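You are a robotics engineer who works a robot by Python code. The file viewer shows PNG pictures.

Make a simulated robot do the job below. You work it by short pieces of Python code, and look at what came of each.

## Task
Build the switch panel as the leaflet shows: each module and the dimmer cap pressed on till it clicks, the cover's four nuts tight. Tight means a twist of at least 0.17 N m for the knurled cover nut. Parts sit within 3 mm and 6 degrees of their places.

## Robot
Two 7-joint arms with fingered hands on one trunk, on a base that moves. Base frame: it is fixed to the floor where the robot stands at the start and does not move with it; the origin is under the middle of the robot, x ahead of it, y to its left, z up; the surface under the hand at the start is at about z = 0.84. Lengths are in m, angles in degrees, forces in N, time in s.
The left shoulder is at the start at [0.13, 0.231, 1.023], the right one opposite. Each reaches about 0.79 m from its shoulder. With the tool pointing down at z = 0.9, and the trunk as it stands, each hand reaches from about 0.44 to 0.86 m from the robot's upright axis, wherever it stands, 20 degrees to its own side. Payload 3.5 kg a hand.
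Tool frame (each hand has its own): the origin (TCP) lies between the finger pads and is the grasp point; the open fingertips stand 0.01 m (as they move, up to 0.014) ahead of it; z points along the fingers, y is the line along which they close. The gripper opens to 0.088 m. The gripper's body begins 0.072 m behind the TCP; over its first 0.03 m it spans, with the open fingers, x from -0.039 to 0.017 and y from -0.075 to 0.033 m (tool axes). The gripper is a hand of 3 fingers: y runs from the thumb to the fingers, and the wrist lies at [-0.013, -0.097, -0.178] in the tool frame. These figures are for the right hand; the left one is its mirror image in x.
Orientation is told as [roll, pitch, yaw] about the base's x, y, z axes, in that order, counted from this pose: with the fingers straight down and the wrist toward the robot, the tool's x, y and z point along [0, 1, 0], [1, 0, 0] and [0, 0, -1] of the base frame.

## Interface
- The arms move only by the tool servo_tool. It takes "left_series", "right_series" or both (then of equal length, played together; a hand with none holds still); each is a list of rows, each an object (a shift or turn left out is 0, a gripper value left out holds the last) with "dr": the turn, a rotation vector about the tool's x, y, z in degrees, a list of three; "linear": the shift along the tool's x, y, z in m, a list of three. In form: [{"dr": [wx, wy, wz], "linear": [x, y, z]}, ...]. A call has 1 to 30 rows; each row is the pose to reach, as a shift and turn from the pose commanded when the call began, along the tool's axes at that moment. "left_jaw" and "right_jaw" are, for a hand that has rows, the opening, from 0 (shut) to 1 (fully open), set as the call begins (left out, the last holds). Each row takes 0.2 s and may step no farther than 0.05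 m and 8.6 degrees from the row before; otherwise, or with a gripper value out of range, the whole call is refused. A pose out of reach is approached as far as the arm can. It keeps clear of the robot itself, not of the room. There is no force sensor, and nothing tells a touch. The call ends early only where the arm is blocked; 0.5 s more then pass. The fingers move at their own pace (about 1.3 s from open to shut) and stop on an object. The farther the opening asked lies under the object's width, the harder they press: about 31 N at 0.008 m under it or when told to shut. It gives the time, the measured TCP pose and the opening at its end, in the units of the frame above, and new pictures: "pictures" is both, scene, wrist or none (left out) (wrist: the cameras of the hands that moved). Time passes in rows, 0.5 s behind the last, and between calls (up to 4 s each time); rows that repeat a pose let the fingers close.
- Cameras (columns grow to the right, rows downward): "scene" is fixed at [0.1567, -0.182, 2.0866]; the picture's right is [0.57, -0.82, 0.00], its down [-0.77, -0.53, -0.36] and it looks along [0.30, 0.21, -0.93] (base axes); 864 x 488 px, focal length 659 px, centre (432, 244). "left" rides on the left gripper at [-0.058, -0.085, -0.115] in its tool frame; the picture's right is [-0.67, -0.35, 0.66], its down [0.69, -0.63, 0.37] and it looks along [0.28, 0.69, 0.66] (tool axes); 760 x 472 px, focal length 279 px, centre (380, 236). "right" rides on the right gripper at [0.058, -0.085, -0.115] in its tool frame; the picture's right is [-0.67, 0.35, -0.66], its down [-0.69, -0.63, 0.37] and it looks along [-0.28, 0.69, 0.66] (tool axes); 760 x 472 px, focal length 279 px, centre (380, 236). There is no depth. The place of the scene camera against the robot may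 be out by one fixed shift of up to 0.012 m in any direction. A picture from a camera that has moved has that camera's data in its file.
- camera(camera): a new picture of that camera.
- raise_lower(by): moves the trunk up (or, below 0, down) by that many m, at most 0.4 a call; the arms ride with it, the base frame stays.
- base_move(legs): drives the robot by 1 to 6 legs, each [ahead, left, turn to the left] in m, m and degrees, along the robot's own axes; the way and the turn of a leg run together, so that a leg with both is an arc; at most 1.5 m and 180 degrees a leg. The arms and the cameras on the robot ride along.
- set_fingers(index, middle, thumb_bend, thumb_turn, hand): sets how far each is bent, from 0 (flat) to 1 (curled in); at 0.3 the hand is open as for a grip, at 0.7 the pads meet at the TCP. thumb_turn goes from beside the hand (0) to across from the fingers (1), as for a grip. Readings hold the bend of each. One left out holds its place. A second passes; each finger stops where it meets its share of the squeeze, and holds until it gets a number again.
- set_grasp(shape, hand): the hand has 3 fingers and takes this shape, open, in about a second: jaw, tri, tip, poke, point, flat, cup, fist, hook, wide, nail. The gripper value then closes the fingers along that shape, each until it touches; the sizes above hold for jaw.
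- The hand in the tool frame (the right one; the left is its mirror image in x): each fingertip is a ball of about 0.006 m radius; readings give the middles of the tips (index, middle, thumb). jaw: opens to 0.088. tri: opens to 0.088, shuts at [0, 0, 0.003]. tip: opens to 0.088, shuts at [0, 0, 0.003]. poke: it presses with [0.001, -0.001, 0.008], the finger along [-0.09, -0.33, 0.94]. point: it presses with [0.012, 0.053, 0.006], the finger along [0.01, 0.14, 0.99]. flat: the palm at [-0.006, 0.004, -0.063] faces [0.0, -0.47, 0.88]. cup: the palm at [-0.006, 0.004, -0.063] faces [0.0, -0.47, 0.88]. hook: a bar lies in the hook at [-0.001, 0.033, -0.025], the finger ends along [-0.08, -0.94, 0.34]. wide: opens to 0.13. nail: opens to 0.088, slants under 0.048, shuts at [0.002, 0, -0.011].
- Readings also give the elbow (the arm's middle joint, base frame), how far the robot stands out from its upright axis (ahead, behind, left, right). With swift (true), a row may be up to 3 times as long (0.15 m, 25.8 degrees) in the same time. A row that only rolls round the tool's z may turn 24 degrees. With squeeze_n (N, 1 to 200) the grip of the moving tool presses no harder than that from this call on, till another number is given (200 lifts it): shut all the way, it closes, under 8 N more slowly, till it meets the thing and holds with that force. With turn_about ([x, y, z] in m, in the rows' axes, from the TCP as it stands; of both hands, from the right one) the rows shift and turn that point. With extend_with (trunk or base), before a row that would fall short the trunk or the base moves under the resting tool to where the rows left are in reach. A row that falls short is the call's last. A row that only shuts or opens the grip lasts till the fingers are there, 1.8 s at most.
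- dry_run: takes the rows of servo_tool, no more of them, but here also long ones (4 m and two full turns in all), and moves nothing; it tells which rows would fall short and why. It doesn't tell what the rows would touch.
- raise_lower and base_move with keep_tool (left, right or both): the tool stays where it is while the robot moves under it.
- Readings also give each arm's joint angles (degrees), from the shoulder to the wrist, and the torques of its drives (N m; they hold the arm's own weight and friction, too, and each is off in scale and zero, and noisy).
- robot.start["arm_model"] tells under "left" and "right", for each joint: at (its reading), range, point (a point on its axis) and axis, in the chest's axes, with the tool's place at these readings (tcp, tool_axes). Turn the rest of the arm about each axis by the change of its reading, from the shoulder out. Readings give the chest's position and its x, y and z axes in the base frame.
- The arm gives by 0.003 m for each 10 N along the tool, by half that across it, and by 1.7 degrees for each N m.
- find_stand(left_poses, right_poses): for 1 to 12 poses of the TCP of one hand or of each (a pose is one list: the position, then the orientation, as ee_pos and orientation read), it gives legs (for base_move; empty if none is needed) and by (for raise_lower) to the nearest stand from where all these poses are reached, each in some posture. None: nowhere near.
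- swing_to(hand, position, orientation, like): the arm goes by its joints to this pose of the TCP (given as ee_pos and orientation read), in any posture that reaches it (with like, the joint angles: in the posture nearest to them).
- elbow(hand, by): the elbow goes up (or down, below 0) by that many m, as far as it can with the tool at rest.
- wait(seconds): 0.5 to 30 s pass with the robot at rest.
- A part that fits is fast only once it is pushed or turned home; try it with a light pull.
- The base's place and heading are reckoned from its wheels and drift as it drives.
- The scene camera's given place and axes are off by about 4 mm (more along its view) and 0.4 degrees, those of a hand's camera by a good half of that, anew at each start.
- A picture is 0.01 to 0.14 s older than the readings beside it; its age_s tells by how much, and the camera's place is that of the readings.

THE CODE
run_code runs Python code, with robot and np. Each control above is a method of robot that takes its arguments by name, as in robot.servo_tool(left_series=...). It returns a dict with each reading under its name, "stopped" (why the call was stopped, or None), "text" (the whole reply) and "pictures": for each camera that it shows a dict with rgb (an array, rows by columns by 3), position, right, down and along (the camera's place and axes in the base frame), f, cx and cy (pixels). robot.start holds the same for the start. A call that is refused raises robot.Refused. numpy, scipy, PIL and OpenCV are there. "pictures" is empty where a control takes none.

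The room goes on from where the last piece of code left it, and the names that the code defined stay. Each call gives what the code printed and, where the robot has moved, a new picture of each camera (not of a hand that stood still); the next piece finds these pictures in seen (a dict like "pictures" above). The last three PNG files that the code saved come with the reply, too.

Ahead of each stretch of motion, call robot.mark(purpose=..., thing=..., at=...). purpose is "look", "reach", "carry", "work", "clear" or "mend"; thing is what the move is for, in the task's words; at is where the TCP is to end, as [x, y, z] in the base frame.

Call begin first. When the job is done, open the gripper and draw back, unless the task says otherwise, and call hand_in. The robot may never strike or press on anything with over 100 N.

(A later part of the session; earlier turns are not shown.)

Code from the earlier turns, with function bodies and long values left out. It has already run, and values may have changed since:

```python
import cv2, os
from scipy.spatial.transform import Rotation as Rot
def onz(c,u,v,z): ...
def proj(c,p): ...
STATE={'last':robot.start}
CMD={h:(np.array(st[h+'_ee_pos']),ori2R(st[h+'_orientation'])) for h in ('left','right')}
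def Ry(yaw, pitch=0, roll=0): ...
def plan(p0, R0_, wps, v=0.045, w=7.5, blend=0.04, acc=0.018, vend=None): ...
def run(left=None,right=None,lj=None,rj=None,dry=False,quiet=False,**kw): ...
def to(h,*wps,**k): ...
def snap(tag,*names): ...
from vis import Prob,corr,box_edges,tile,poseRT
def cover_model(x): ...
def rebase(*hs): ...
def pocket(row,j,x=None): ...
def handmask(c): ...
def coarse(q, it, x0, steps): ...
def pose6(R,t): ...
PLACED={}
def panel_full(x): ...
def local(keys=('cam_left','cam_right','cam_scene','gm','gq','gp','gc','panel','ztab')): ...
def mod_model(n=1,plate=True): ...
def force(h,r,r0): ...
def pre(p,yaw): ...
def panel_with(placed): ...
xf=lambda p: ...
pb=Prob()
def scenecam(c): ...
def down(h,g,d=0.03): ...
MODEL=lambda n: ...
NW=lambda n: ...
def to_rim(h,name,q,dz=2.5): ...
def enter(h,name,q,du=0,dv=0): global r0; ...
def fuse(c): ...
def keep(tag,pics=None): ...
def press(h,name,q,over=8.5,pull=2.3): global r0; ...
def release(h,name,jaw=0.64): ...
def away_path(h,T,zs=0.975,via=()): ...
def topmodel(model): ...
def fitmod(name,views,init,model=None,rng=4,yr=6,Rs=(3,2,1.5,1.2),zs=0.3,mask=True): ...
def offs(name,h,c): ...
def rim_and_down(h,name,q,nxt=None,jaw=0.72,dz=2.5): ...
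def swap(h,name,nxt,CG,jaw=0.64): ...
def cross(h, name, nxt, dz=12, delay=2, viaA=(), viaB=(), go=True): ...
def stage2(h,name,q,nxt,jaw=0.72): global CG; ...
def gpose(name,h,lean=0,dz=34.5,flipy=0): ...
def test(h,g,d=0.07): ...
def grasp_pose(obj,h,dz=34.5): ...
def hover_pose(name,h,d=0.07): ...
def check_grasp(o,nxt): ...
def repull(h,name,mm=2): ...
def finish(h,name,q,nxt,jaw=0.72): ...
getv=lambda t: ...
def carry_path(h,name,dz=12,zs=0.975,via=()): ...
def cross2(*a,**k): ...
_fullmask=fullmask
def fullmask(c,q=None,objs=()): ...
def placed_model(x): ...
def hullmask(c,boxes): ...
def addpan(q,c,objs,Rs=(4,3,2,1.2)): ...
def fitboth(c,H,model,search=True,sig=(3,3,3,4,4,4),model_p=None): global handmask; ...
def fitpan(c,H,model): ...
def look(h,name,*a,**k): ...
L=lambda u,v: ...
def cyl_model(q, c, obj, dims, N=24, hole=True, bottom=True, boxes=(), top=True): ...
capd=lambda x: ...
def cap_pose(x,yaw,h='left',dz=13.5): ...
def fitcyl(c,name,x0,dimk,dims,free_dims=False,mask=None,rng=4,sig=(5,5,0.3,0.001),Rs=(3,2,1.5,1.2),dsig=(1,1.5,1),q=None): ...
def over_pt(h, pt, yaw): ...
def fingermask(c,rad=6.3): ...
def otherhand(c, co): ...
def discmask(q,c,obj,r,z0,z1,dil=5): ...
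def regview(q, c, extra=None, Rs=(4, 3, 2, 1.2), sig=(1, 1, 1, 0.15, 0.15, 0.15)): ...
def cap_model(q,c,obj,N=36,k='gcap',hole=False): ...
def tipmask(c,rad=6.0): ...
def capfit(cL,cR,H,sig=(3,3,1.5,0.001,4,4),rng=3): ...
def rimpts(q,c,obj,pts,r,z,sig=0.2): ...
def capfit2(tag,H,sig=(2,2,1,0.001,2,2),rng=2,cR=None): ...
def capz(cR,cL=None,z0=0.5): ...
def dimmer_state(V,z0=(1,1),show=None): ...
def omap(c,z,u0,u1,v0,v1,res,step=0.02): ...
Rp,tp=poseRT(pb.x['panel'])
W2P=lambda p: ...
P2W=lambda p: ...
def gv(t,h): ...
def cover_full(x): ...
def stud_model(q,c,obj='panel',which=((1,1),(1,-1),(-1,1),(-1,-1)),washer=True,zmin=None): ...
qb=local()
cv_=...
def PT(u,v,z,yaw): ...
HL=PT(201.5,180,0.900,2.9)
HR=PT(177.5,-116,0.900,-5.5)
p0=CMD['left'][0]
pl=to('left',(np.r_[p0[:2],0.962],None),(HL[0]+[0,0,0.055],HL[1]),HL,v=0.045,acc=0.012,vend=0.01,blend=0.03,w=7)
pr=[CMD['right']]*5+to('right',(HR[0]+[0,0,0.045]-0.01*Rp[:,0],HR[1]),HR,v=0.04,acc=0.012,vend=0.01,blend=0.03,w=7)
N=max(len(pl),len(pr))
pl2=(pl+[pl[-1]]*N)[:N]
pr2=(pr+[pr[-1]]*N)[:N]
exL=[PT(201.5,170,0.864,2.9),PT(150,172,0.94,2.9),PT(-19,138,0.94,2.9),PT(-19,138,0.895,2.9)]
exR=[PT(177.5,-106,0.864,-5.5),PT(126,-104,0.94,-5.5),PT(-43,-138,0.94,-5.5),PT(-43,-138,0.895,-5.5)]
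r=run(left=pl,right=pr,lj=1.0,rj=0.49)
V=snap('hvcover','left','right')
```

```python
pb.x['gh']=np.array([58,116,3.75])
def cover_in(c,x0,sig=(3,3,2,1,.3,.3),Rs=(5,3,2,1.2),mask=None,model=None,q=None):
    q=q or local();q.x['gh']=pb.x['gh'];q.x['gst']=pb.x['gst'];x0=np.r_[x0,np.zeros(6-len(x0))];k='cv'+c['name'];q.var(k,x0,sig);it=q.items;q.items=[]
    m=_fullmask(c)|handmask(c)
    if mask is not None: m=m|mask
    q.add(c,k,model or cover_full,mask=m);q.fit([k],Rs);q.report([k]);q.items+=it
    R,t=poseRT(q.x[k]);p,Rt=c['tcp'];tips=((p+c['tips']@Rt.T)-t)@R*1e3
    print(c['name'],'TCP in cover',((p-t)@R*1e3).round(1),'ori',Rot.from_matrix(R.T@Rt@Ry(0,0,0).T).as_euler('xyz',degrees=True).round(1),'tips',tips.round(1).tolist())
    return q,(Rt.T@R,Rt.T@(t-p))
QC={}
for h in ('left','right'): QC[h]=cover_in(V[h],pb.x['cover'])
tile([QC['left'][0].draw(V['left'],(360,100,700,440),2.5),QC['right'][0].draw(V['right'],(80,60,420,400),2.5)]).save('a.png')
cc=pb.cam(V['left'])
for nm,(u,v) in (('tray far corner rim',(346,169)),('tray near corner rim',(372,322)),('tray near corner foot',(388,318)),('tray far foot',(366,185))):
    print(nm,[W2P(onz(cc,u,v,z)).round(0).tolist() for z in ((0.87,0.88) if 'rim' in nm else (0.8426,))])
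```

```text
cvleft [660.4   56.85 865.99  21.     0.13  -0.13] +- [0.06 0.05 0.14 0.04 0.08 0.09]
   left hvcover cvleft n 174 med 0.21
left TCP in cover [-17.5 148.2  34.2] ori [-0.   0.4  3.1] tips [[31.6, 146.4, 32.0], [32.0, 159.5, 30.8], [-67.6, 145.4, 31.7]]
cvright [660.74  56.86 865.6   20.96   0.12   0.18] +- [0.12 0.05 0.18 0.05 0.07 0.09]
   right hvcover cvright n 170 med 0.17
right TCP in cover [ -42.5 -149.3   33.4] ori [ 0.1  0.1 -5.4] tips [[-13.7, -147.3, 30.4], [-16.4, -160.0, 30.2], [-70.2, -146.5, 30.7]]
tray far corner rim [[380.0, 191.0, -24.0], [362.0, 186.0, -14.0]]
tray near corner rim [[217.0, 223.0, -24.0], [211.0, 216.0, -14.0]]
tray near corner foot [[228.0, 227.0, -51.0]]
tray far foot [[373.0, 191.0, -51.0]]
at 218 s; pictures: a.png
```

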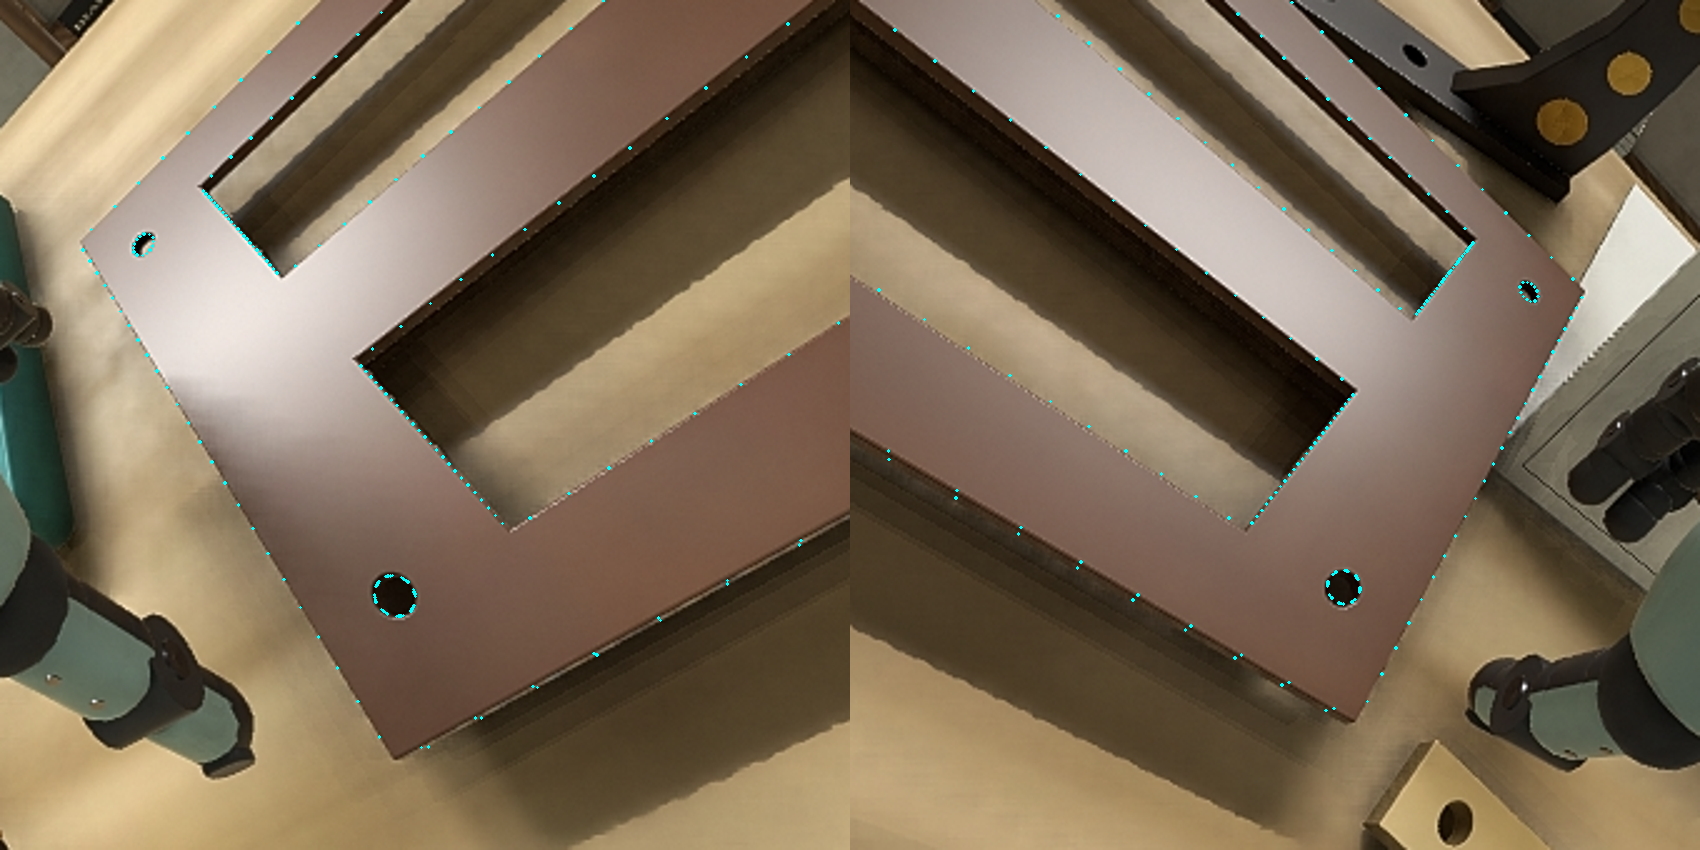

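```python
r0=STATE['last'];Uv,Vv_=Rp[:,0],Rp[:,1];Zv=np.array([0,0,1.])
paths={}
for h,s,dz,dv,dy in (('left',1,35.7,11.2,-0.5),('right',-1,34.6,13.5,0.7)):
    p,R=CMD[h];R2=Rot.from_euler('z',dy,degrees=True).as_matrix()@R
    a=p-Zv*dz*1e-3-s*Vv_*0.002;b=p-Zv*dz*1e-3-s*Vv_*dv*1e-3
    paths[h]=plan(p,R,[(a,R2)],acc=0.008,vend=0.005,v=0.014)+plan(a,R2,[(b,R2)],acc=0.003,vend=0.002,v=0.003)
print([len(v) for v in paths.values()])
robot.mark(purpose='reach',thing='cover',at=paths['left'][-1][0].tolist())
r=run(**paths);print(r['left_fingertips'],r['right_fingertips'])
for h in ('left','right'): print(h,(Rp.T@force(h,r,r0)).round(1))
V=snap('sqcover','left','right')
for h in ('left','right'): QC[h]=cover_in(V[h],pb.x['cover'])
tile([QC['left'][0].draw(V['left'],(340,100,680,440),2.5),QC['right'][0].draw(V['right'],(100,60,440,400),2.5)]).save('a.png')
```

```text
[9, 10]
left t 220.0 pos [0.5952 0.1789 0.8638] ori [0.2, 0.0, 23.8] w 0.0869 err mm [ 0.6  2.  -0.5] q [106.5, 29.6, -67.8, 57.9, 82.4, -87.7, 83.0]
right t 220.0 pos [ 0.6708 -0.0874  0.8639] ori [-0.4, 0.0, 15.9] w 0.043 err mm [ 1.4 -2.4 -1.5] q [93.8, 61.5, -61.5, 80.7, 86.3, -82.9, 71.5]
left joints allow a turn about the tool's z of: [70.0, -40.0]
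right joints allow a turn about the tool's z of: [90.0, -80.0]
[[-0.0043, 0.048, 0.0026], [0.0087, 0.05, 0.0031], [0.0026, -0.0503, 0.0007]] [[0.0042, 0.027, 0.0029], [-0.0082, 0.027, 0.0031], [-0.0026, -0.0281, 0.0014]]
force by hand N [ 1.1 -7.4  0.3] dtau [ 1.56 -5.21  0.94  2.65  0.78  1.06  0.09]
left [-1.6 -7.3  0.3]
force by hand N [-2.4  5.4  0.1] dtau [ 0.89 -3.1   0.69  2.48  0.78  1.04  0.12]
right [-0.3  5.9  0.1]
cvleft [661.09  56.84 865.75  20.64  -0.03  -0.12] +- [0.13 0.09 0.19 0.04 0.07 0.07]
   left sqcover cvleft n 122 med 0.11
left TCP in cover [-19.  137.9  -1.2] ori [0.2 0.2 3.2] tips [[29.1, 136.3, -4.0], [30.4, 149.4, -4.5], [-69.4, 137.7, -1.7]]
cvright [660.27  57.59 865.29  20.72   0.06   0.1 ] +- [0.13 0.04 0.16 0.04 0.07 0.09]
   right sqcover cvright n 152 med 0.19
right TCP in cover [ -41.7 -139.6   -1. ] ori [-0.5  0.1 -4.7] tips [[-14.4, -137.7, -4.0], [-15.4, -150.0, -4.1], [-69.9, -139.9, -2.4]]
at 220 s; pictures: scene, right, left, a.png
```

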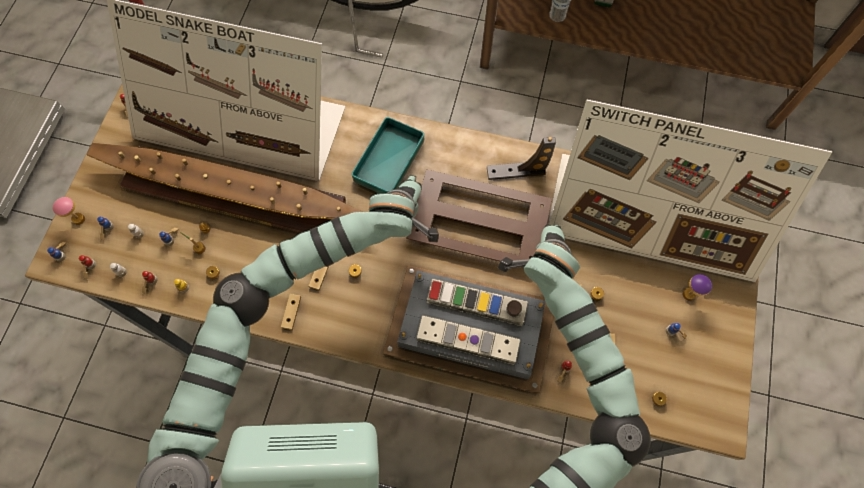

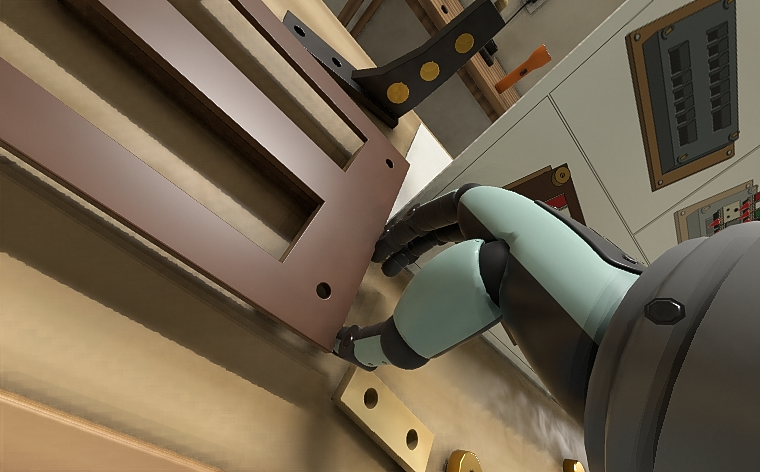

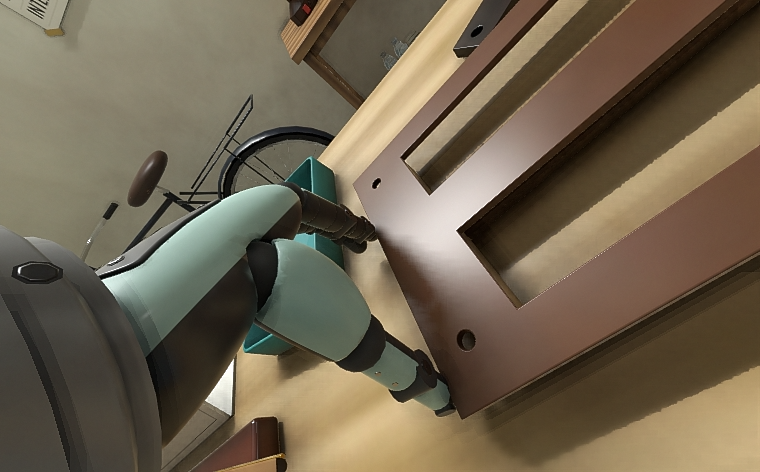

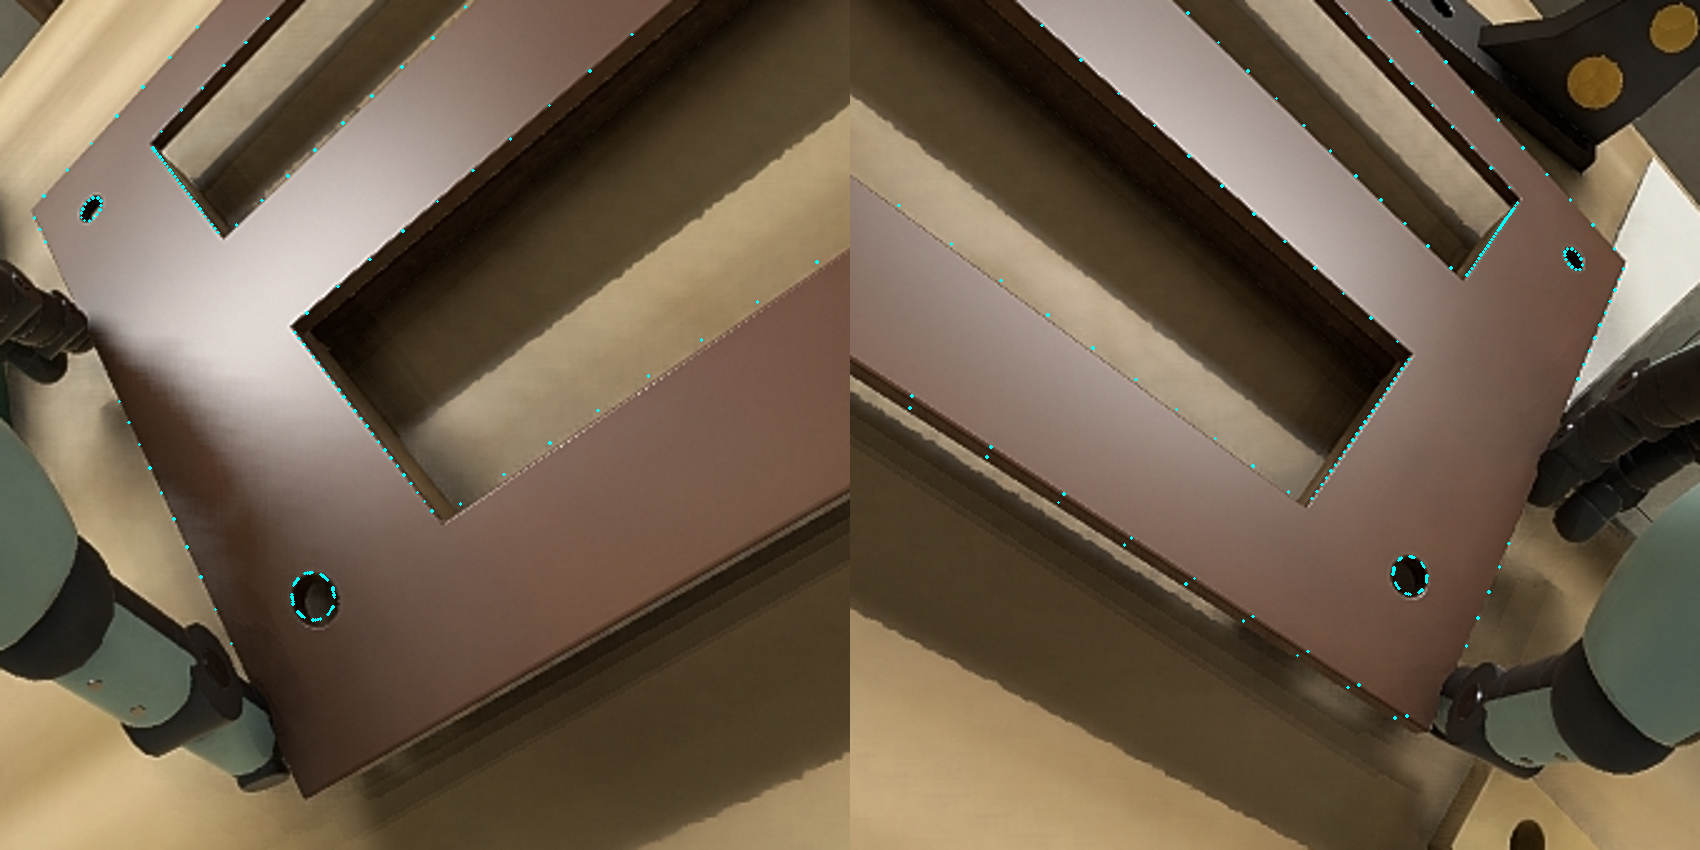

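```python
def both_rigid(wps,sq=0.0,**k):
    # wps: shifts (panel axes, mm) of the pair of hands; sq: extra closing per hand (mm), done over the first rows
    z=np.zeros(3);I=np.eye(3);tr=plan(z,I,[(Rp@np.array(w)*1e-3,None) for w in wps],**k);out={}
    for h,s in (('left',1),('right',-1)):
        p,R=CMD[h];pre=[(p-s*Vv_*sq*1e-3,R)] if sq else []
        out[h]=pre+[(p+d-s*Vv_*sq*1e-3,R) for d,_ in tr]
    return out
r1=STATE['last']
a=both_rigid([(-4,2,22)],sq=1.5,acc=0.003,vend=0.004,v=0.008)
robot.mark(purpose='carry',thing='cover',at=P2W([-19,139,5]).tolist())
r=run(**a);print(r['left_fingertips'],r['right_fingertips'])
for h in ('left','right'): print(h,(Rp.T@force(h,r,r0)).round(1))
V=snap('upcover','left','right')
def heldcover(V,HC,sig=(2,2,2,1,2,2),Rs=(4,3,2,1.2)):
    out={}
    for h in V:
        p,Rt=V[h]['tcp'];out[h]=cover_in(V[h],pose6(Rt@HC[h][0],p+Rt@HC[h][1]),sig=sig,Rs=Rs)
    return out
HC={h:QC[h][1] for h in QC};QC=heldcover(V,HC)
tile([QC['left'][0].draw(V['left'],(340,100,680,440),2.5),QC['right'][0].draw(V['right'],(100,60,440,400),2.5)]).save('a.png')
```

```text
left t 221.7 pos [0.5907 0.1818 0.8846] ori [0.3, 0.1, 23.8] w 0.0813 err mm [-0.   5.9 -1.7] q [108.0, 30.8, -66.7, 59.4, 84.5, -90.8, 83.6]
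right t 221.7 pos [ 0.6656 -0.0891  0.8847] ori [-0.5, 0.3, 15.5] w 0.0428 err mm [ 1.1 -6.  -2.7] q [95.8, 62.4, -61.1, 81.8, 88.8, -86.1, 72.8]
left joints allow a turn about the tool's z of: [70.0, -40.0]
right joints allow a turn about the tool's z of: [90.0, -80.0]
[[-0.0052, 0.0484, 0.0017], [0.0087, 0.05, 0.0031], [0.0008, -0.0504, 0.0006]] [[0.005, 0.0268, 0.0029], [-0.0082, 0.027, 0.0031], [-0.0008, -0.0285, 0.0027]]
force by hand N [  3.2 -12.3   2.1] dtau [ 2.87 -7.22  2.97  4.87  1.29  2.26  0.31]
left [ -1.4 -12.7   2.1]
force by hand N [-5.2 10.4  1.8] dtau [ 3.21 -5.99  1.55  4.2   1.65  2.04  0.19]
right [-1.1 11.6  1.8]
cvleft [656.62  57.93 885.57  20.22   0.08  -0.03] +- [0.08 0.07 0.16 0.05 0.07 0.08]
   left upcover cvleft n 129 med 0.17
left TCP in cover [-19.  139.   -1.5] ori [0.3 0.2 3.6] tips [[29.6, 136.8, -3.4], [30.3, 150.8, -4.7], [-69.4, 136.6, -1.9]]
cvright [656.06  57.03 886.12  20.53   0.28   0.24] +- [0.11 0.04 0.16 0.04 0.07 0.08]
   right upcover cvright n 162 med 0.18
right TCP in cover [ -41.5 -139.9   -0.5] ori [-0.8 -0.  -4.7] tips [[-14.4, -137.2, -3.5], [-15.3, -150.4, -3.5], [-70.0, -138.4, -3.2]]
at 222 s; pictures: scene, right, left, a.png
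```

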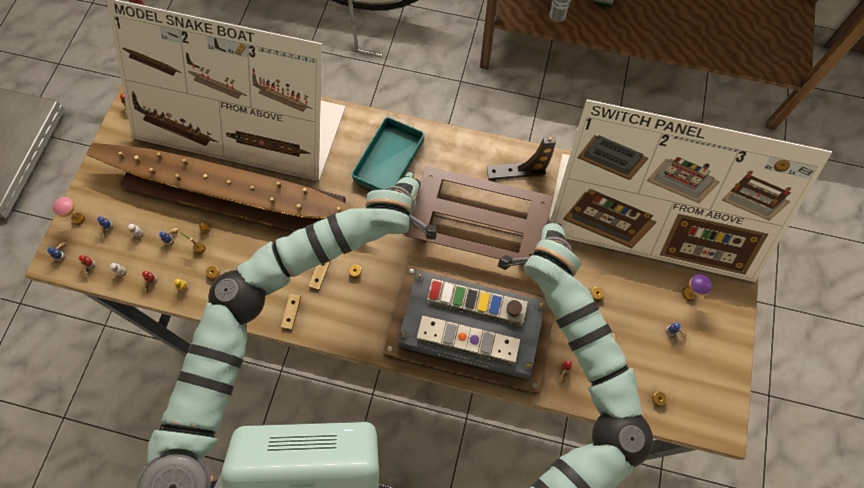

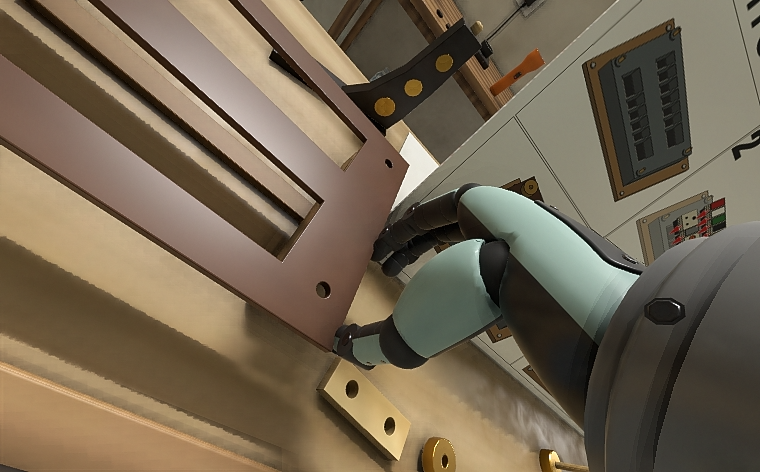

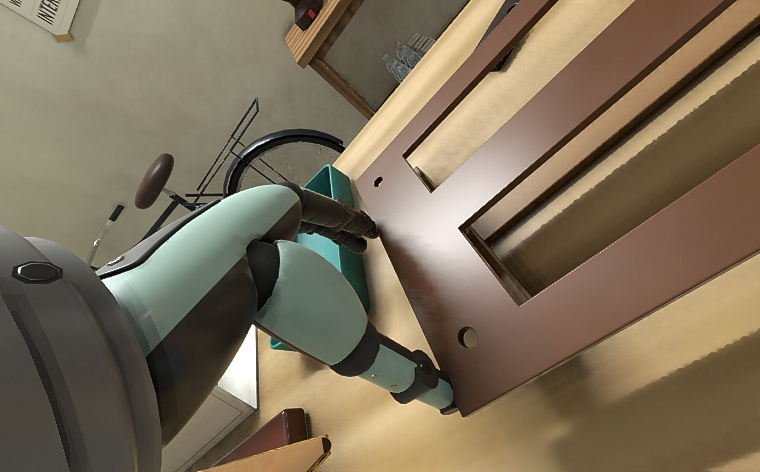

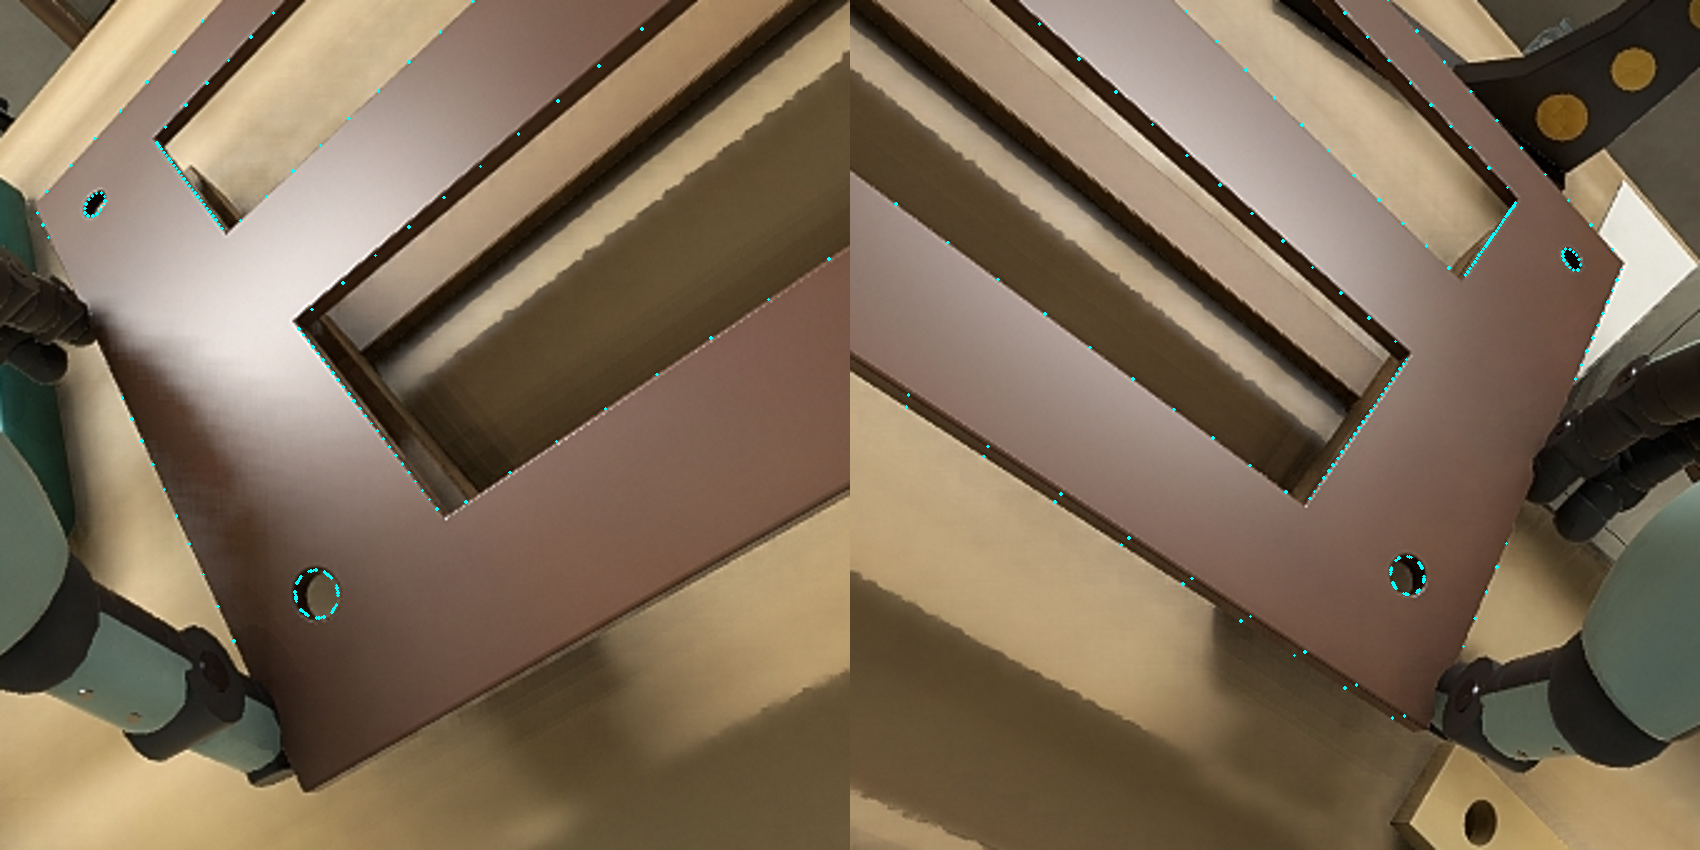

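```python
def rigid_path(x0,wps,**k):
    # x0: cover pose now; wps: list of (t,R) cover poses; both hands ride with it
    R0,t0=poseRT(x0);tr=plan(t0,R0,wps,**k);out={}
    for h in ('left','right'):
        p,R=CMD[h];out[h]=[(t+Rc@R0.T@(p-t0),Rc@R0.T@R) for t,Rc in tr]
    return out
x0=(QC['left'][0].x['cvleft']+QC['right'][0].x['cvright'])/2;print(x0,W2P(x0[:3]*1e-3))
x0[4:]=0;c0=W2P(x0[:3]*1e-3)
wps=[(P2W([c0[0]-45,c0[1]+1,43]),None),(P2W([0,0,43]),Rp),(P2W([0,0,29]),Rp)]
a=rigid_path(x0,wps,v=0.022,acc=0.005,vend=0.004,blend=0.02)
rr=run(**a,dry=True)
if 'every row' in rr['text']:
    r=run(**a);print(r['left_fingertips'],r['right_fingertips'])
    V=snap('hovcover','left','right');HC={h:QC[h][1] for h in QC};QC=heldcover(V,HC)
    tile([QC['left'][0].draw(V['left'],(340,100,680,440),2.5),QC['right'][0].draw(V['right'],(100,60,440,400),2.5)]).save('a.png')
```

```text
[656.3361  57.4767 885.8455  20.3752   0.1793   0.1048] [216.3159  35.1936  -7.7545]
17 rows; every row is in reach
left fingertips at the last pose, as now bent (base frame): [[0.448, 0.08, 0.921], [0.443, 0.094, 0.92], [0.354, 0.044, 0.922]]
right fingertips at the last pose, as now bent (base frame): [[0.501, -0.181, 0.92], [0.505, -0.195, 0.92], [0.45, -0.203, 0.921]]
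left t 226.2 pos [0.4004 0.0685 0.9233] ori [0.1, -0.2, 25.1] w 0.0789 err mm [0.3 3.7 0.2] q [122.4, 43.4, -77.4, 112.3, 108.4, -113.4, 137.5]
right t 226.2 pos [ 0.4786 -0.1978  0.9234] ori [-0.4, 0.3, 16.7] w 0.0432 err mm [ 1.9 -4.4 -0.8] q [92.1, 100.8, -55.6, 133.2, 102.9, -87.9, 91.1]
left joints allow a turn about the tool's z of: [140.0, -70.0]
right joints allow a turn about the tool's z of: [50.0, -100.0]
[[-0.0048, 0.0433, 0.0037], [0.0087, 0.05, 0.0031], [0.002, -0.0493, -0.0007]] [[0.0052, 0.0281, 0.0022], [-0.0082, 0.027, 0.0031], [0.0001, -0.0283, 0.0021]]
cvleft [468.49 -53.31 926.65  21.68   0.3   -0.49] +- [0.26 0.15 0.31 0.06 0.13 0.12]
   left hovcover cvleft n 66 med 0.27
left TCP in cover [-18.4 139.1  -3.9] ori [-0.1  0.3  3.4] tips [[25.0, 136.9, -7.8], [30.9, 150.8, -7.3], [-67.8, 138.1, -3.0]]
cvright [465.19 -53.1  923.39  21.26   0.36   1.59] +- [0.12 0.04 0.17 0.04 0.07 0.08]
   right hovcover cvright n 158 med 0.15
right TCP in cover [ -40.4 -139.5   -0.7] ori [-0.5 -1.5 -4.6] tips [[-11.9, -136.6, -2.2], [-14.1, -149.9, -3.1], [-68.5, -137.2, -3.5]]
at 227 s; pictures: scene, right, left, a.png
```

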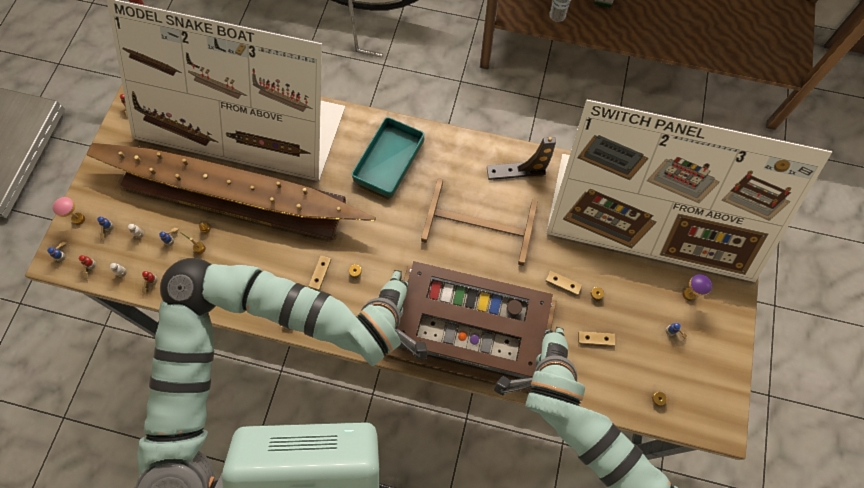

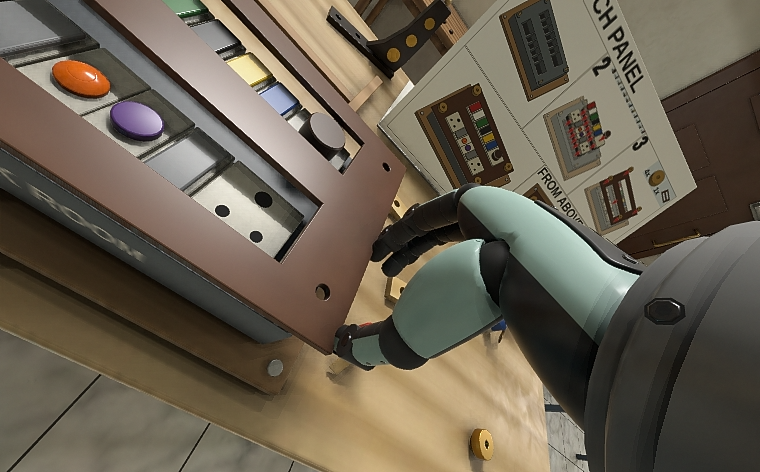

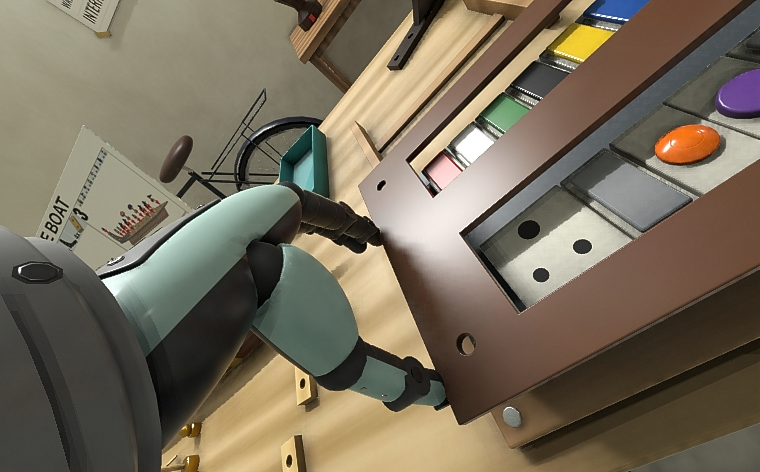

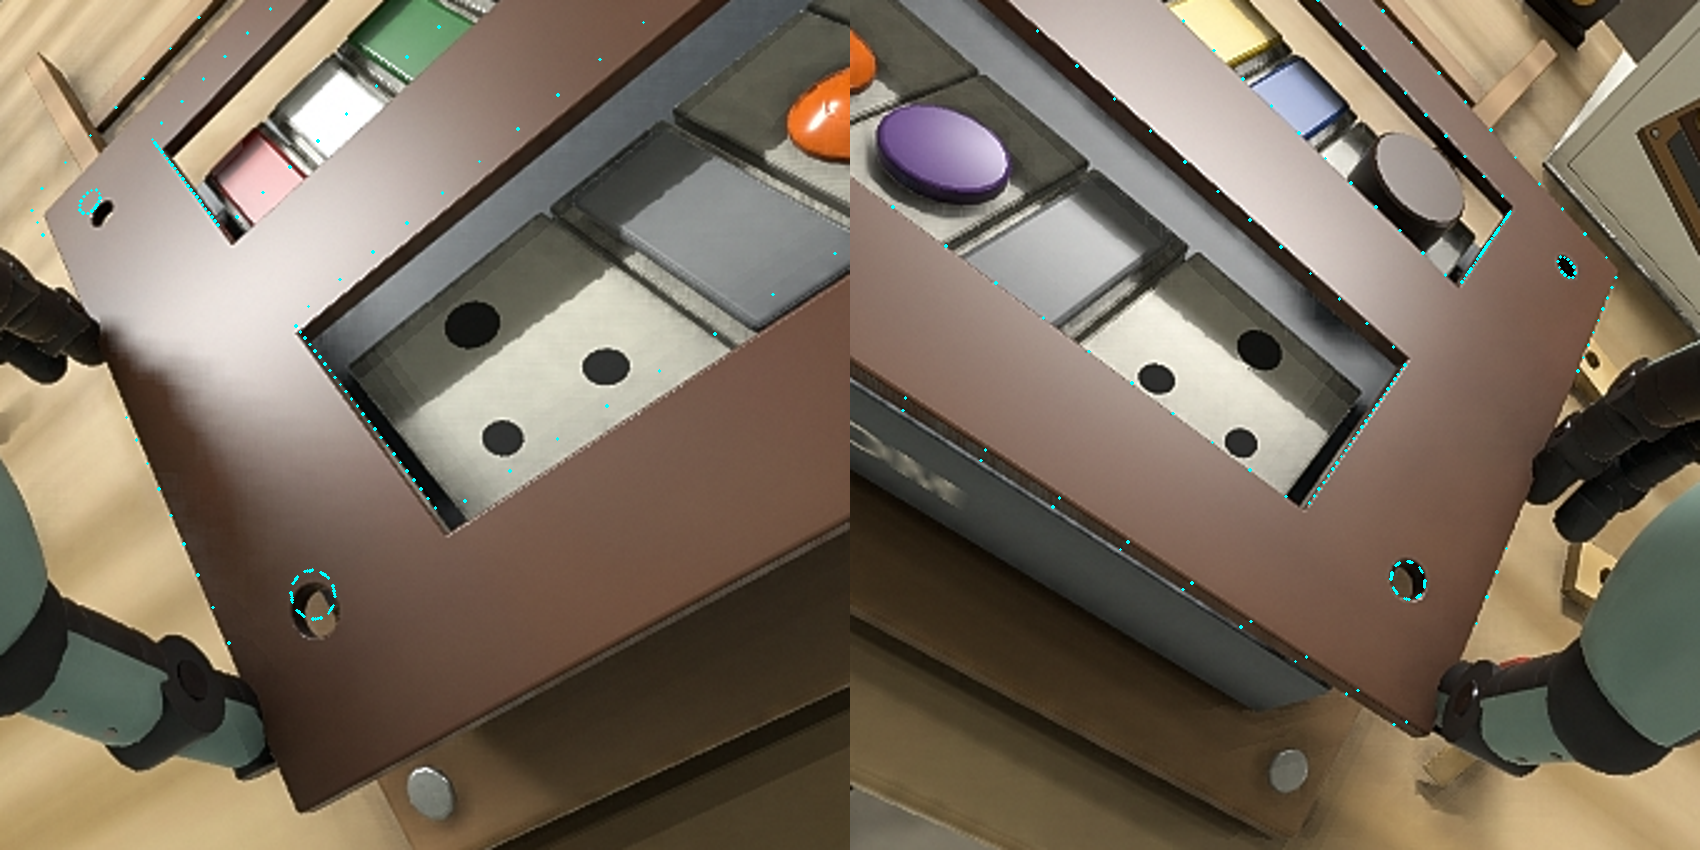

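```python
def circ(c0,r,n=12):
    A=np.linspace(0,2*np.pi,n+1);k=1/(0.5+0.5*np.cos(np.pi/n));P=np.array(c0,float)+np.stack([r*k*np.cos(A),r*k*np.sin(A),0*A],1);return [(P[i],P[i+1]) for i in range(n)]
def deco(x):
    E=[];a,b,c_,r1,r2,z=x['gsk']
    for j in (0,5):
        p=pocket(-1,j,x);E+=circ(p+[a,0,z],r1)+circ(p+[b,c_,z],r2)+circ(p+[b,-c_,z],r2)
    return E,[],None
cA=gv('hovcap','left');cc=qb.cam(cA);print([W2P(onz(cc,u,v,0.9063)).round(1)-pocket(-1,5) for u,v in ((512.5,391),(574.5,415),(543.5,454))])
cB=gv('hovsocketR','right');cc=qb.cam(cB);print([W2P(onz(cc,u,v,0.9063)).round(1)-pocket(-1,0) for u,v in ((139,132.5),(77.5,132.5),(117,164.5))])
```

```text
[array([11.2232, -0.3248, 12.7   ]), array([-8.8768, -9.8248, 12.7   ]), array([-8.5768,  9.1752, 12.7   ])]
[array([11.3232,  0.4248, 12.7   ]), array([-8.7768,  9.6248, 12.7   ]), array([-8.6768, -9.2752, 12.7   ])]
at 227 s; pictures: none, as the robot has not moved
```

```python
qb.items=[];qb.var('gsk',[11.3,-8.7,9.5,3.6,2.9,12.7],[1,1,1,1,1,.05])
for c,sk in ((cA,1),(cB,0),(gv('hovgray2','left'),1),(gv('hovdimmer','right'),1)):
    m=hullmask(c,[tuple((a+b[0],a+b[1]) for a,b in zip(pocket(-1,5*sk),((-19,19),(-19,19),(12,13))))]);qb.add(c,'panel',deco,mask=~m)
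qb.fit(['gsk'],(3,2,1.5));qb.report(['gsk']);pb.x['gsk']=qb.x['gsk'].copy()
def tops(x):
    E=list(deco(x)[0]);B=panel_full(x)[1]
    for (row,j),n in PLACED.items():
        c0=pocket(row,j,x)+[0,0,-x['gm'][2]];e,_,_=mod_model(n)(x);E+=[np.array(e[i])+c0 for i in (16,17,18,19)]
    p,wl,L,rp,hu,hv=x['gp'];E+=[((-hu,-hv,0),(hu,-hv,0)),((-hu,hv,0),(hu,hv,0)),((-hu,-hv,0),(-hu,hv,0))]
    return E,B,None
def covermask(q,c,k):
    m=np.zeros((472,760),np.uint8);cc=q.cam(c)
    for b_ in cover_full(q.x)[1]:
        for v0 in np.arange(b_[1][0],b_[1][1],20):
            W=q.world(k,[[x,y,z] for x in b_[0] for y in (v0,min(v0+20,b_[1][1])) for z in b_[2]])
            if ((W-cc['position'])@cc['along']).min()<0.015: continue
            cv2.fillConvexPoly(m,cv2.convexHull(np.clip(proj(cc,W),-3000,3000).astype(np.int32)),1)
    return cv2.dilate(m,np.ones((7,7),np.uint8))>0
def cover_rel(V,x0,Rs=(5,3,2,1.2),show=True,joint=True):
    q=local()
    for k in ('gh','gst','gsk','gcap'): q.x[k]=pb.x[k]
    its={};res={}
    for h,c in V.items():
        k='cv'+h;q.var(k,x0,(3,3,3,1,2,2));q.items=[];hm=_fullmask(c)|handmask(c)
        q.add(c,k,cover_full,mask=hm);e=np.eye(6);coarse(q,q.items[0],x0,[(e[0],np.arange(-2,2.1,1)),(e[1],np.arange(-2,2.1,1)),(e[2],np.arange(-2,2.1,1))]);q.prior[k]=(q.x[k].copy(),q.prior[k][1]);q.fit([k],Rs);a=q.items;q.items=[]
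        kv='v_'+h+c['tag'];q.var(kv,np.zeros(6),(1,1,1,.15,.15,.15));cm=covermask(q,c,k)|hm
        q.add(c,'panel',tops,mask=cm);q.fit([kv],(3,2,1.2));b=q.items;q.items=a;q.fit([k],(3,2,1.2));q.items=a+b;q.report([kv,k]);its[h]=a+b
        Rc,tc=poseRT(q.x[k]);s=1 if h=='left' else -1
        res[h]=[W2P(tc+Rc@np.array([su*58,s*116,-4])*1e-3)-[su*57.9,s*115.8,0] for su in (1,-1)];print(h,'holes vs studs far/near',np.round(res[h],2).tolist())
    if joint and len(V)>1:
        q.var('cv',(q.x['cvleft']+q.x['cvright'])/2,(3,3,3,1,2,2));q.items=[]
        for h in V: q.items+=[dict(its[h][0],obj='cv'),its[h][1]]
        q.fit(['cv']+['v_'+h+c['tag'] for h,c in V.items()],(2,1.2));q.report(['cv'])
        Rc,tc=poseRT(q.x['cv']);print('joint: centre',W2P(tc).round(2),'rpy',Rot.from_matrix(Rp.T@Rc).as_euler('xyz',degrees=True).round(2))
        print(' holes FL,NL,FR,NR',[(W2P(tc+Rc@np.array([su*58,s*116,-4])*1e-3)-[su*58,s*116,0]).round(1).tolist() for s in (1,-1) for su in (1,-1)])
    if show: tile([q.draw(V['left'],(340,0,760,440),2.1),q.draw(V['right'],(0,0,420,440),2.1)]).save('a.png')
    return q
qv=cover_rel(V,QC['right'][0].x['cvright'])
```

```text
gsk [11.07 -8.9   9.51  4.73  3.14 12.77] +- [0.05 0.04 0.04 0.04 0.02 0.04]
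   left hovcap panel n 47 med 0.84
   right hovsocketR panel n 40 med 0.23
   left hovgray2 panel n 36 med 0.23
   right hovdimmer panel n 25 med 0.36
Traceback (most recent call last):
  File "code132", line 38, in <module>
    qv=cover_rel(V,QC['right'][0].x['cvright'])
  File "code132", line 27, in cover_rel
    q.add(c,'panel',tops,mask=cm);q.fit([kv],(3,2,1.2));b=q.items;q.items=a;q.fit([k],(3,2,1.2));q.items=a+b;q.report([kv,k]);its[h]=a+b
                                                                                                             ~~~~~~~~^^^^^^^^
KeyError: 'v_lefthovcover'
at 227 s; pictures: none, as the robot has not moved
```

```python
def cover_rel(V,x0,Rs=(5,3,2,1.2),show=True,joint=True):
    q=local()
    for k in ('gh','gst','gsk','gcap'): q.x[k]=pb.x[k]
    its={};res={}
    for h,c in V.items():
        k='cv'+h;q.var(k,x0,(3,3,3,1,2,2));q.items=[];hm=_fullmask(c)|handmask(c)
        q.add(c,k,cover_full,mask=hm);e=np.eye(6);s_=np.arange(-2,2.1,1);coarse(q,q.items[0],x0,[(e[0],s_),(e[1],s_),(e[2],s_)]);q.prior[k]=(q.x[k].copy(),q.prior[k][1]);q.fit([k],Rs);a=q.items;q.items=[]
        kv='v_'+h+c['tag'];q.var(kv,np.zeros(6),(1,1,1,.15,.15,.15));cm=covermask(q,c,k)|hm
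        q.add(c,'panel',tops,mask=cm);q.fit([kv],(3,2,1.2));q.report([kv]);b=q.items;q.items=a;q.fit([k],(3,2,1.2));q.report([k]);q.items=a+b;its[h]=a+b
        Rc,tc=poseRT(q.x[k]);s=1 if h=='left' else -1
        res[h]=[W2P(tc+Rc@np.array([su*58,s*116,-4])*1e-3)-[su*58,s*116,0] for su in (1,-1)];print(h,'holes vs studs far/near',np.round(res[h],2).tolist())
    if joint and len(V)>1:
        q.var('cv',(q.x['cvleft']+q.x['cvright'])/2,(3,3,3,1,2,2));q.items=[]
        for h in V: q.items+=[dict(its[h][0],obj='cv'),its[h][1]]
        q.fit(['cv']+['v_'+h+c['tag'] for h,c in V.items()],(2,1.2));q.report(['cv'])
        Rc,tc=poseRT(q.x['cv']);print('joint: centre',W2P(tc).round(2),'rpy',Rot.from_matrix(Rp.T@Rc).as_euler('xyz',degrees=True).round(2))
        print(' holes FL,NL,FR,NR',[(W2P(tc+Rc@np.array([su*58,s*116,-4])*1e-3)-[su*58,s*116,0]).round(1).tolist() for s in (1,-1) for su in (1,-1)])
    if show: tile([q.draw(V['left'],(340,0,760,440),2.1),q.draw(V['right'],(0,0,420,440),2.1)]).save('a.png')
    return q
qv=cover_rel(V,QC['right'][0].x['cvright'])
```

```text
v_lefthovcover [-0.47 -1.06  1.26 -0.26  0.08 -0.03] +- [0.35 0.23 0.22 0.09 0.12 0.05]
   left hovcover panel n 201 med 0.17
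cvleft [466.67 -52.57 923.4   21.18   0.05   1.23] +- [0.07 0.07 0.16 0.04 0.07 0.09]
   left hovcover cvleft n 123 med 0.14
left holes vs studs far/near [[-0.65, 0.61, 24.65], [-0.62, 0.25, 27.13]]
v_righthovcover [ 0.53 -1.39  1.26 -0.21 -0.    0.07] +- [0.44 0.27 0.43 0.11 0.13 0.05]
   right hovcover panel n 175 med 0.2
cvright [464.78 -52.21 924.66  20.85   0.1    2.  ] +- [0.13 0.04 0.18 0.05 0.07 0.1 ]
   right hovcover cvright n 115 med 0.1
right holes vs studs far/near [[-2.31, 1.3, 24.84], [-2.24, 1.6, 28.88]]
cv [466.5  -52.81 923.76  21.24   0.35   1.7 ] +- [0.12 0.08 0.19 0.06 0.08 0.09]
   left hovcover cv n 127 med 0.19
   left hovcover panel n 201 med 0.15
   right hovcover cv n 159 med 0.16
   right hovcover panel n 176 med 0.28
joint: centre [-0.43  0.27 30.16] rpy [0.35 1.7  0.24]
 holes FL,NL,FR,NR [[-1.0, 0.5, 25.2], [-1.0, 0.1, 28.6], [-0.1, 0.5, 23.7], [-0.1, 0.1, 27.2]]
at 227 s; pictures: a.png
```

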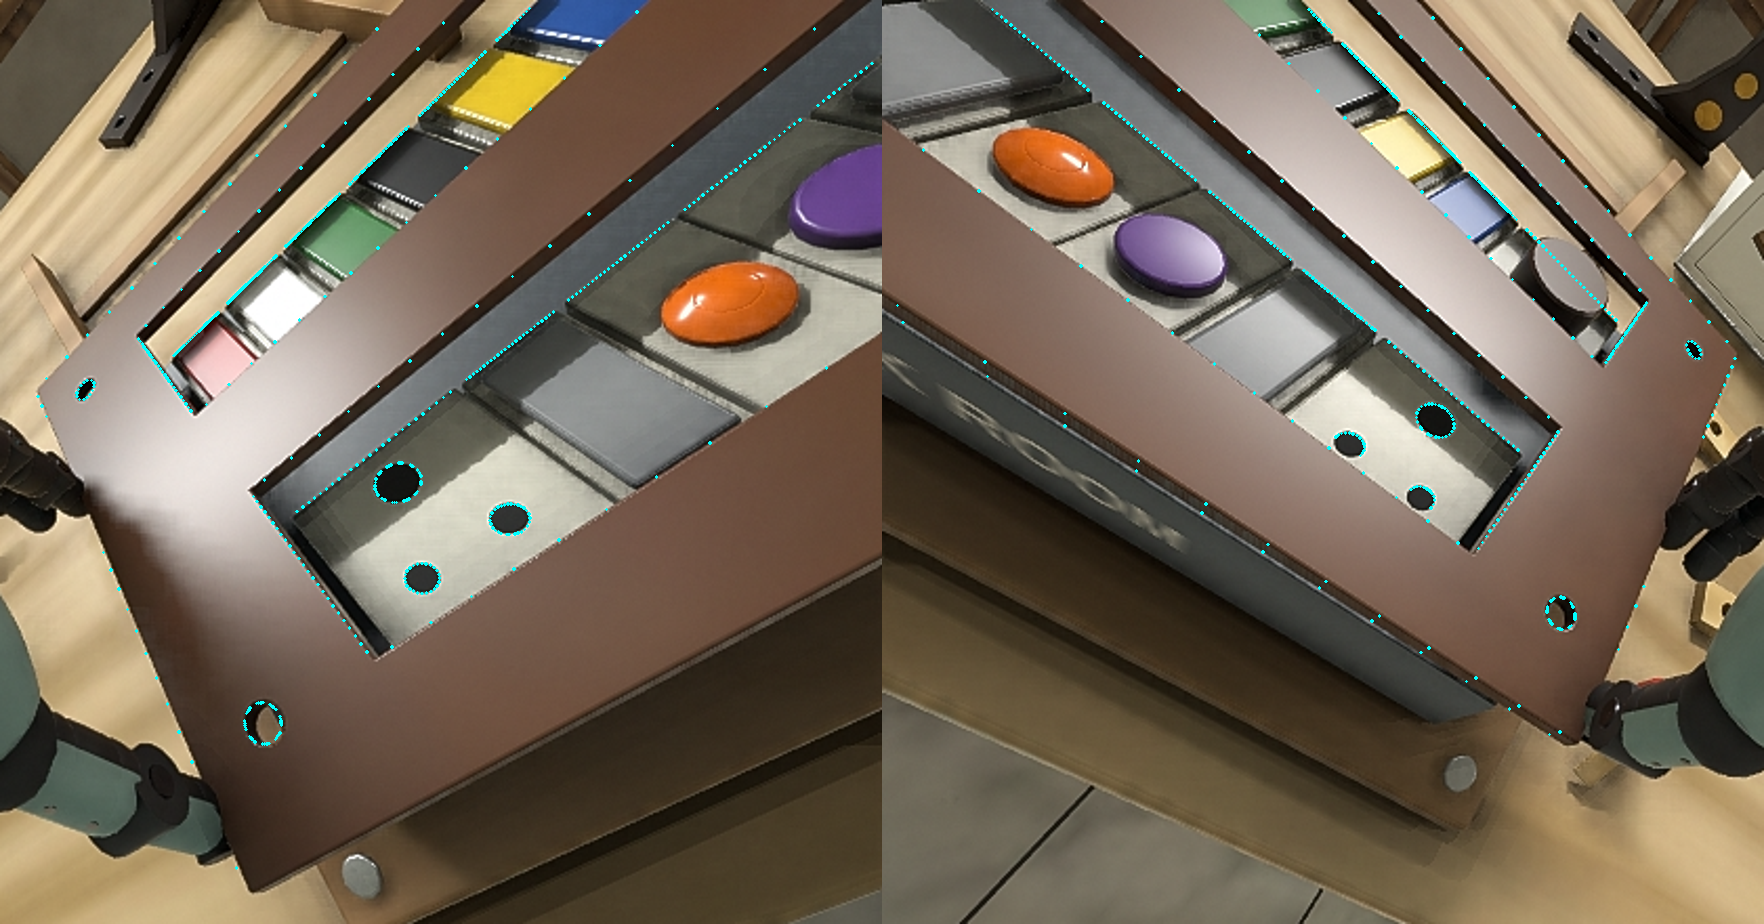

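```python
def cover_full(x):
    hu,hv,wv,ui,uo,th=x['gc'];E=list(cover_model(x)[0]);a,b,rh=x['gh']
    E+=[((-hu,-hv,-th),(-hu,hv,-th))]
    for x0,x1 in ((ui,uo),(-uo,-ui)): E+=[((x1,-wv,-th),(x1,wv,-th)),((x0,wv,-th),(x1,wv,-th)),((x0,-wv,-th),(x1,-wv,-th))]
    # long edges in two halves, for denser samples
    E2=[]
    for p,q_ in E:
        p,q_=np.array(p,float),np.array(q_,float);n=int(np.ceil(np.linalg.norm(p-q_)/50));E2+=[(p+(q_-p)*i/n,p+(q_-p)*(i+1)/n) for i in range(n)]
    for su in (-1,1):
        for sv in (-1,1): E2+=circ([su*a,sv*b,0],rh,12)
    B=[((-hu,-uo),(-hv,hv),(-th,0)),((uo,hu),(-hv,hv),(-th,0)),((-ui,ui),(-hv,hv),(-th,0)),((-hu,hu),(wv,hv),(-th,0)),((-hu,hu),(-hv,-wv),(-th,0))]
    return E2,B,None
qq=local();qq.var('gc',pb.x['gc'],[.7]*6);qq.var('gh',[57.9,115.8,3.9],[.1,.1,.5]);fr=['gc','gh']
init={('hvcover','left'):[660.4,56.85,865.99,21.,0.13,-0.13],('hvcover','right'):[660.74,56.86,865.6,20.96,0.12,0.18],('upcover','left'):[656.62,57.93,885.57,20.22,0.08,-0.03],('upcover','right'):[656.06,57.03,886.12,20.53,0.28,0.24]}
for (t,h),x_ in init.items():
    c=gv(t,h);qq.var(t+h,x_,[2,2,2,1,1,1]);qq.add(c,t+h,cover_full,mask=_fullmask(c)|handmask(c),w=0.5);fr.append(t+h)
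qq.fit(fr,(2.5,1.5,1.2));qq.report(fr)
tile([qq.draw(gv('upcover','left'),(340,130,600,430),3.2),qq.draw(gv('upcover','right'),(170,100,430,400),3.2)]).save('a.png')
```

```text
gc [ 79.94 132.66  92.77  14.73  59.28   4.67] +- [0.17 0.14 0.14 0.04 0.13 0.05]
gh [ 57.93 115.81   3.94] +- [0.09 0.1  0.07]
hvcoverleft [660.26  56.81 866.59  20.99   0.16   0.23] +- [0.18 0.19 0.34 0.04 0.08 0.08]
hvcoverright [661.03  56.61 864.9   20.96   0.02  -0.21] +- [0.3  0.13 0.37 0.05 0.09 0.1 ]
upcoverleft [656.45  57.48 886.39  20.38   0.28   0.53] +- [0.18 0.2  0.26 0.05 0.07 0.06]
upcoverright [656.1   57.11 886.2   20.44   0.11   0.45] +- [0.3  0.13 0.27 0.06 0.08 0.07]
   left hvcover hvcoverleft n 755 med 0.14
   right hvcover hvcoverright n 745 med 0.17
   left upcover upcoverleft n 665 med 0.16
   right upcover upcoverright n 643 med 0.12
at 227 s; pictures: a.png
```

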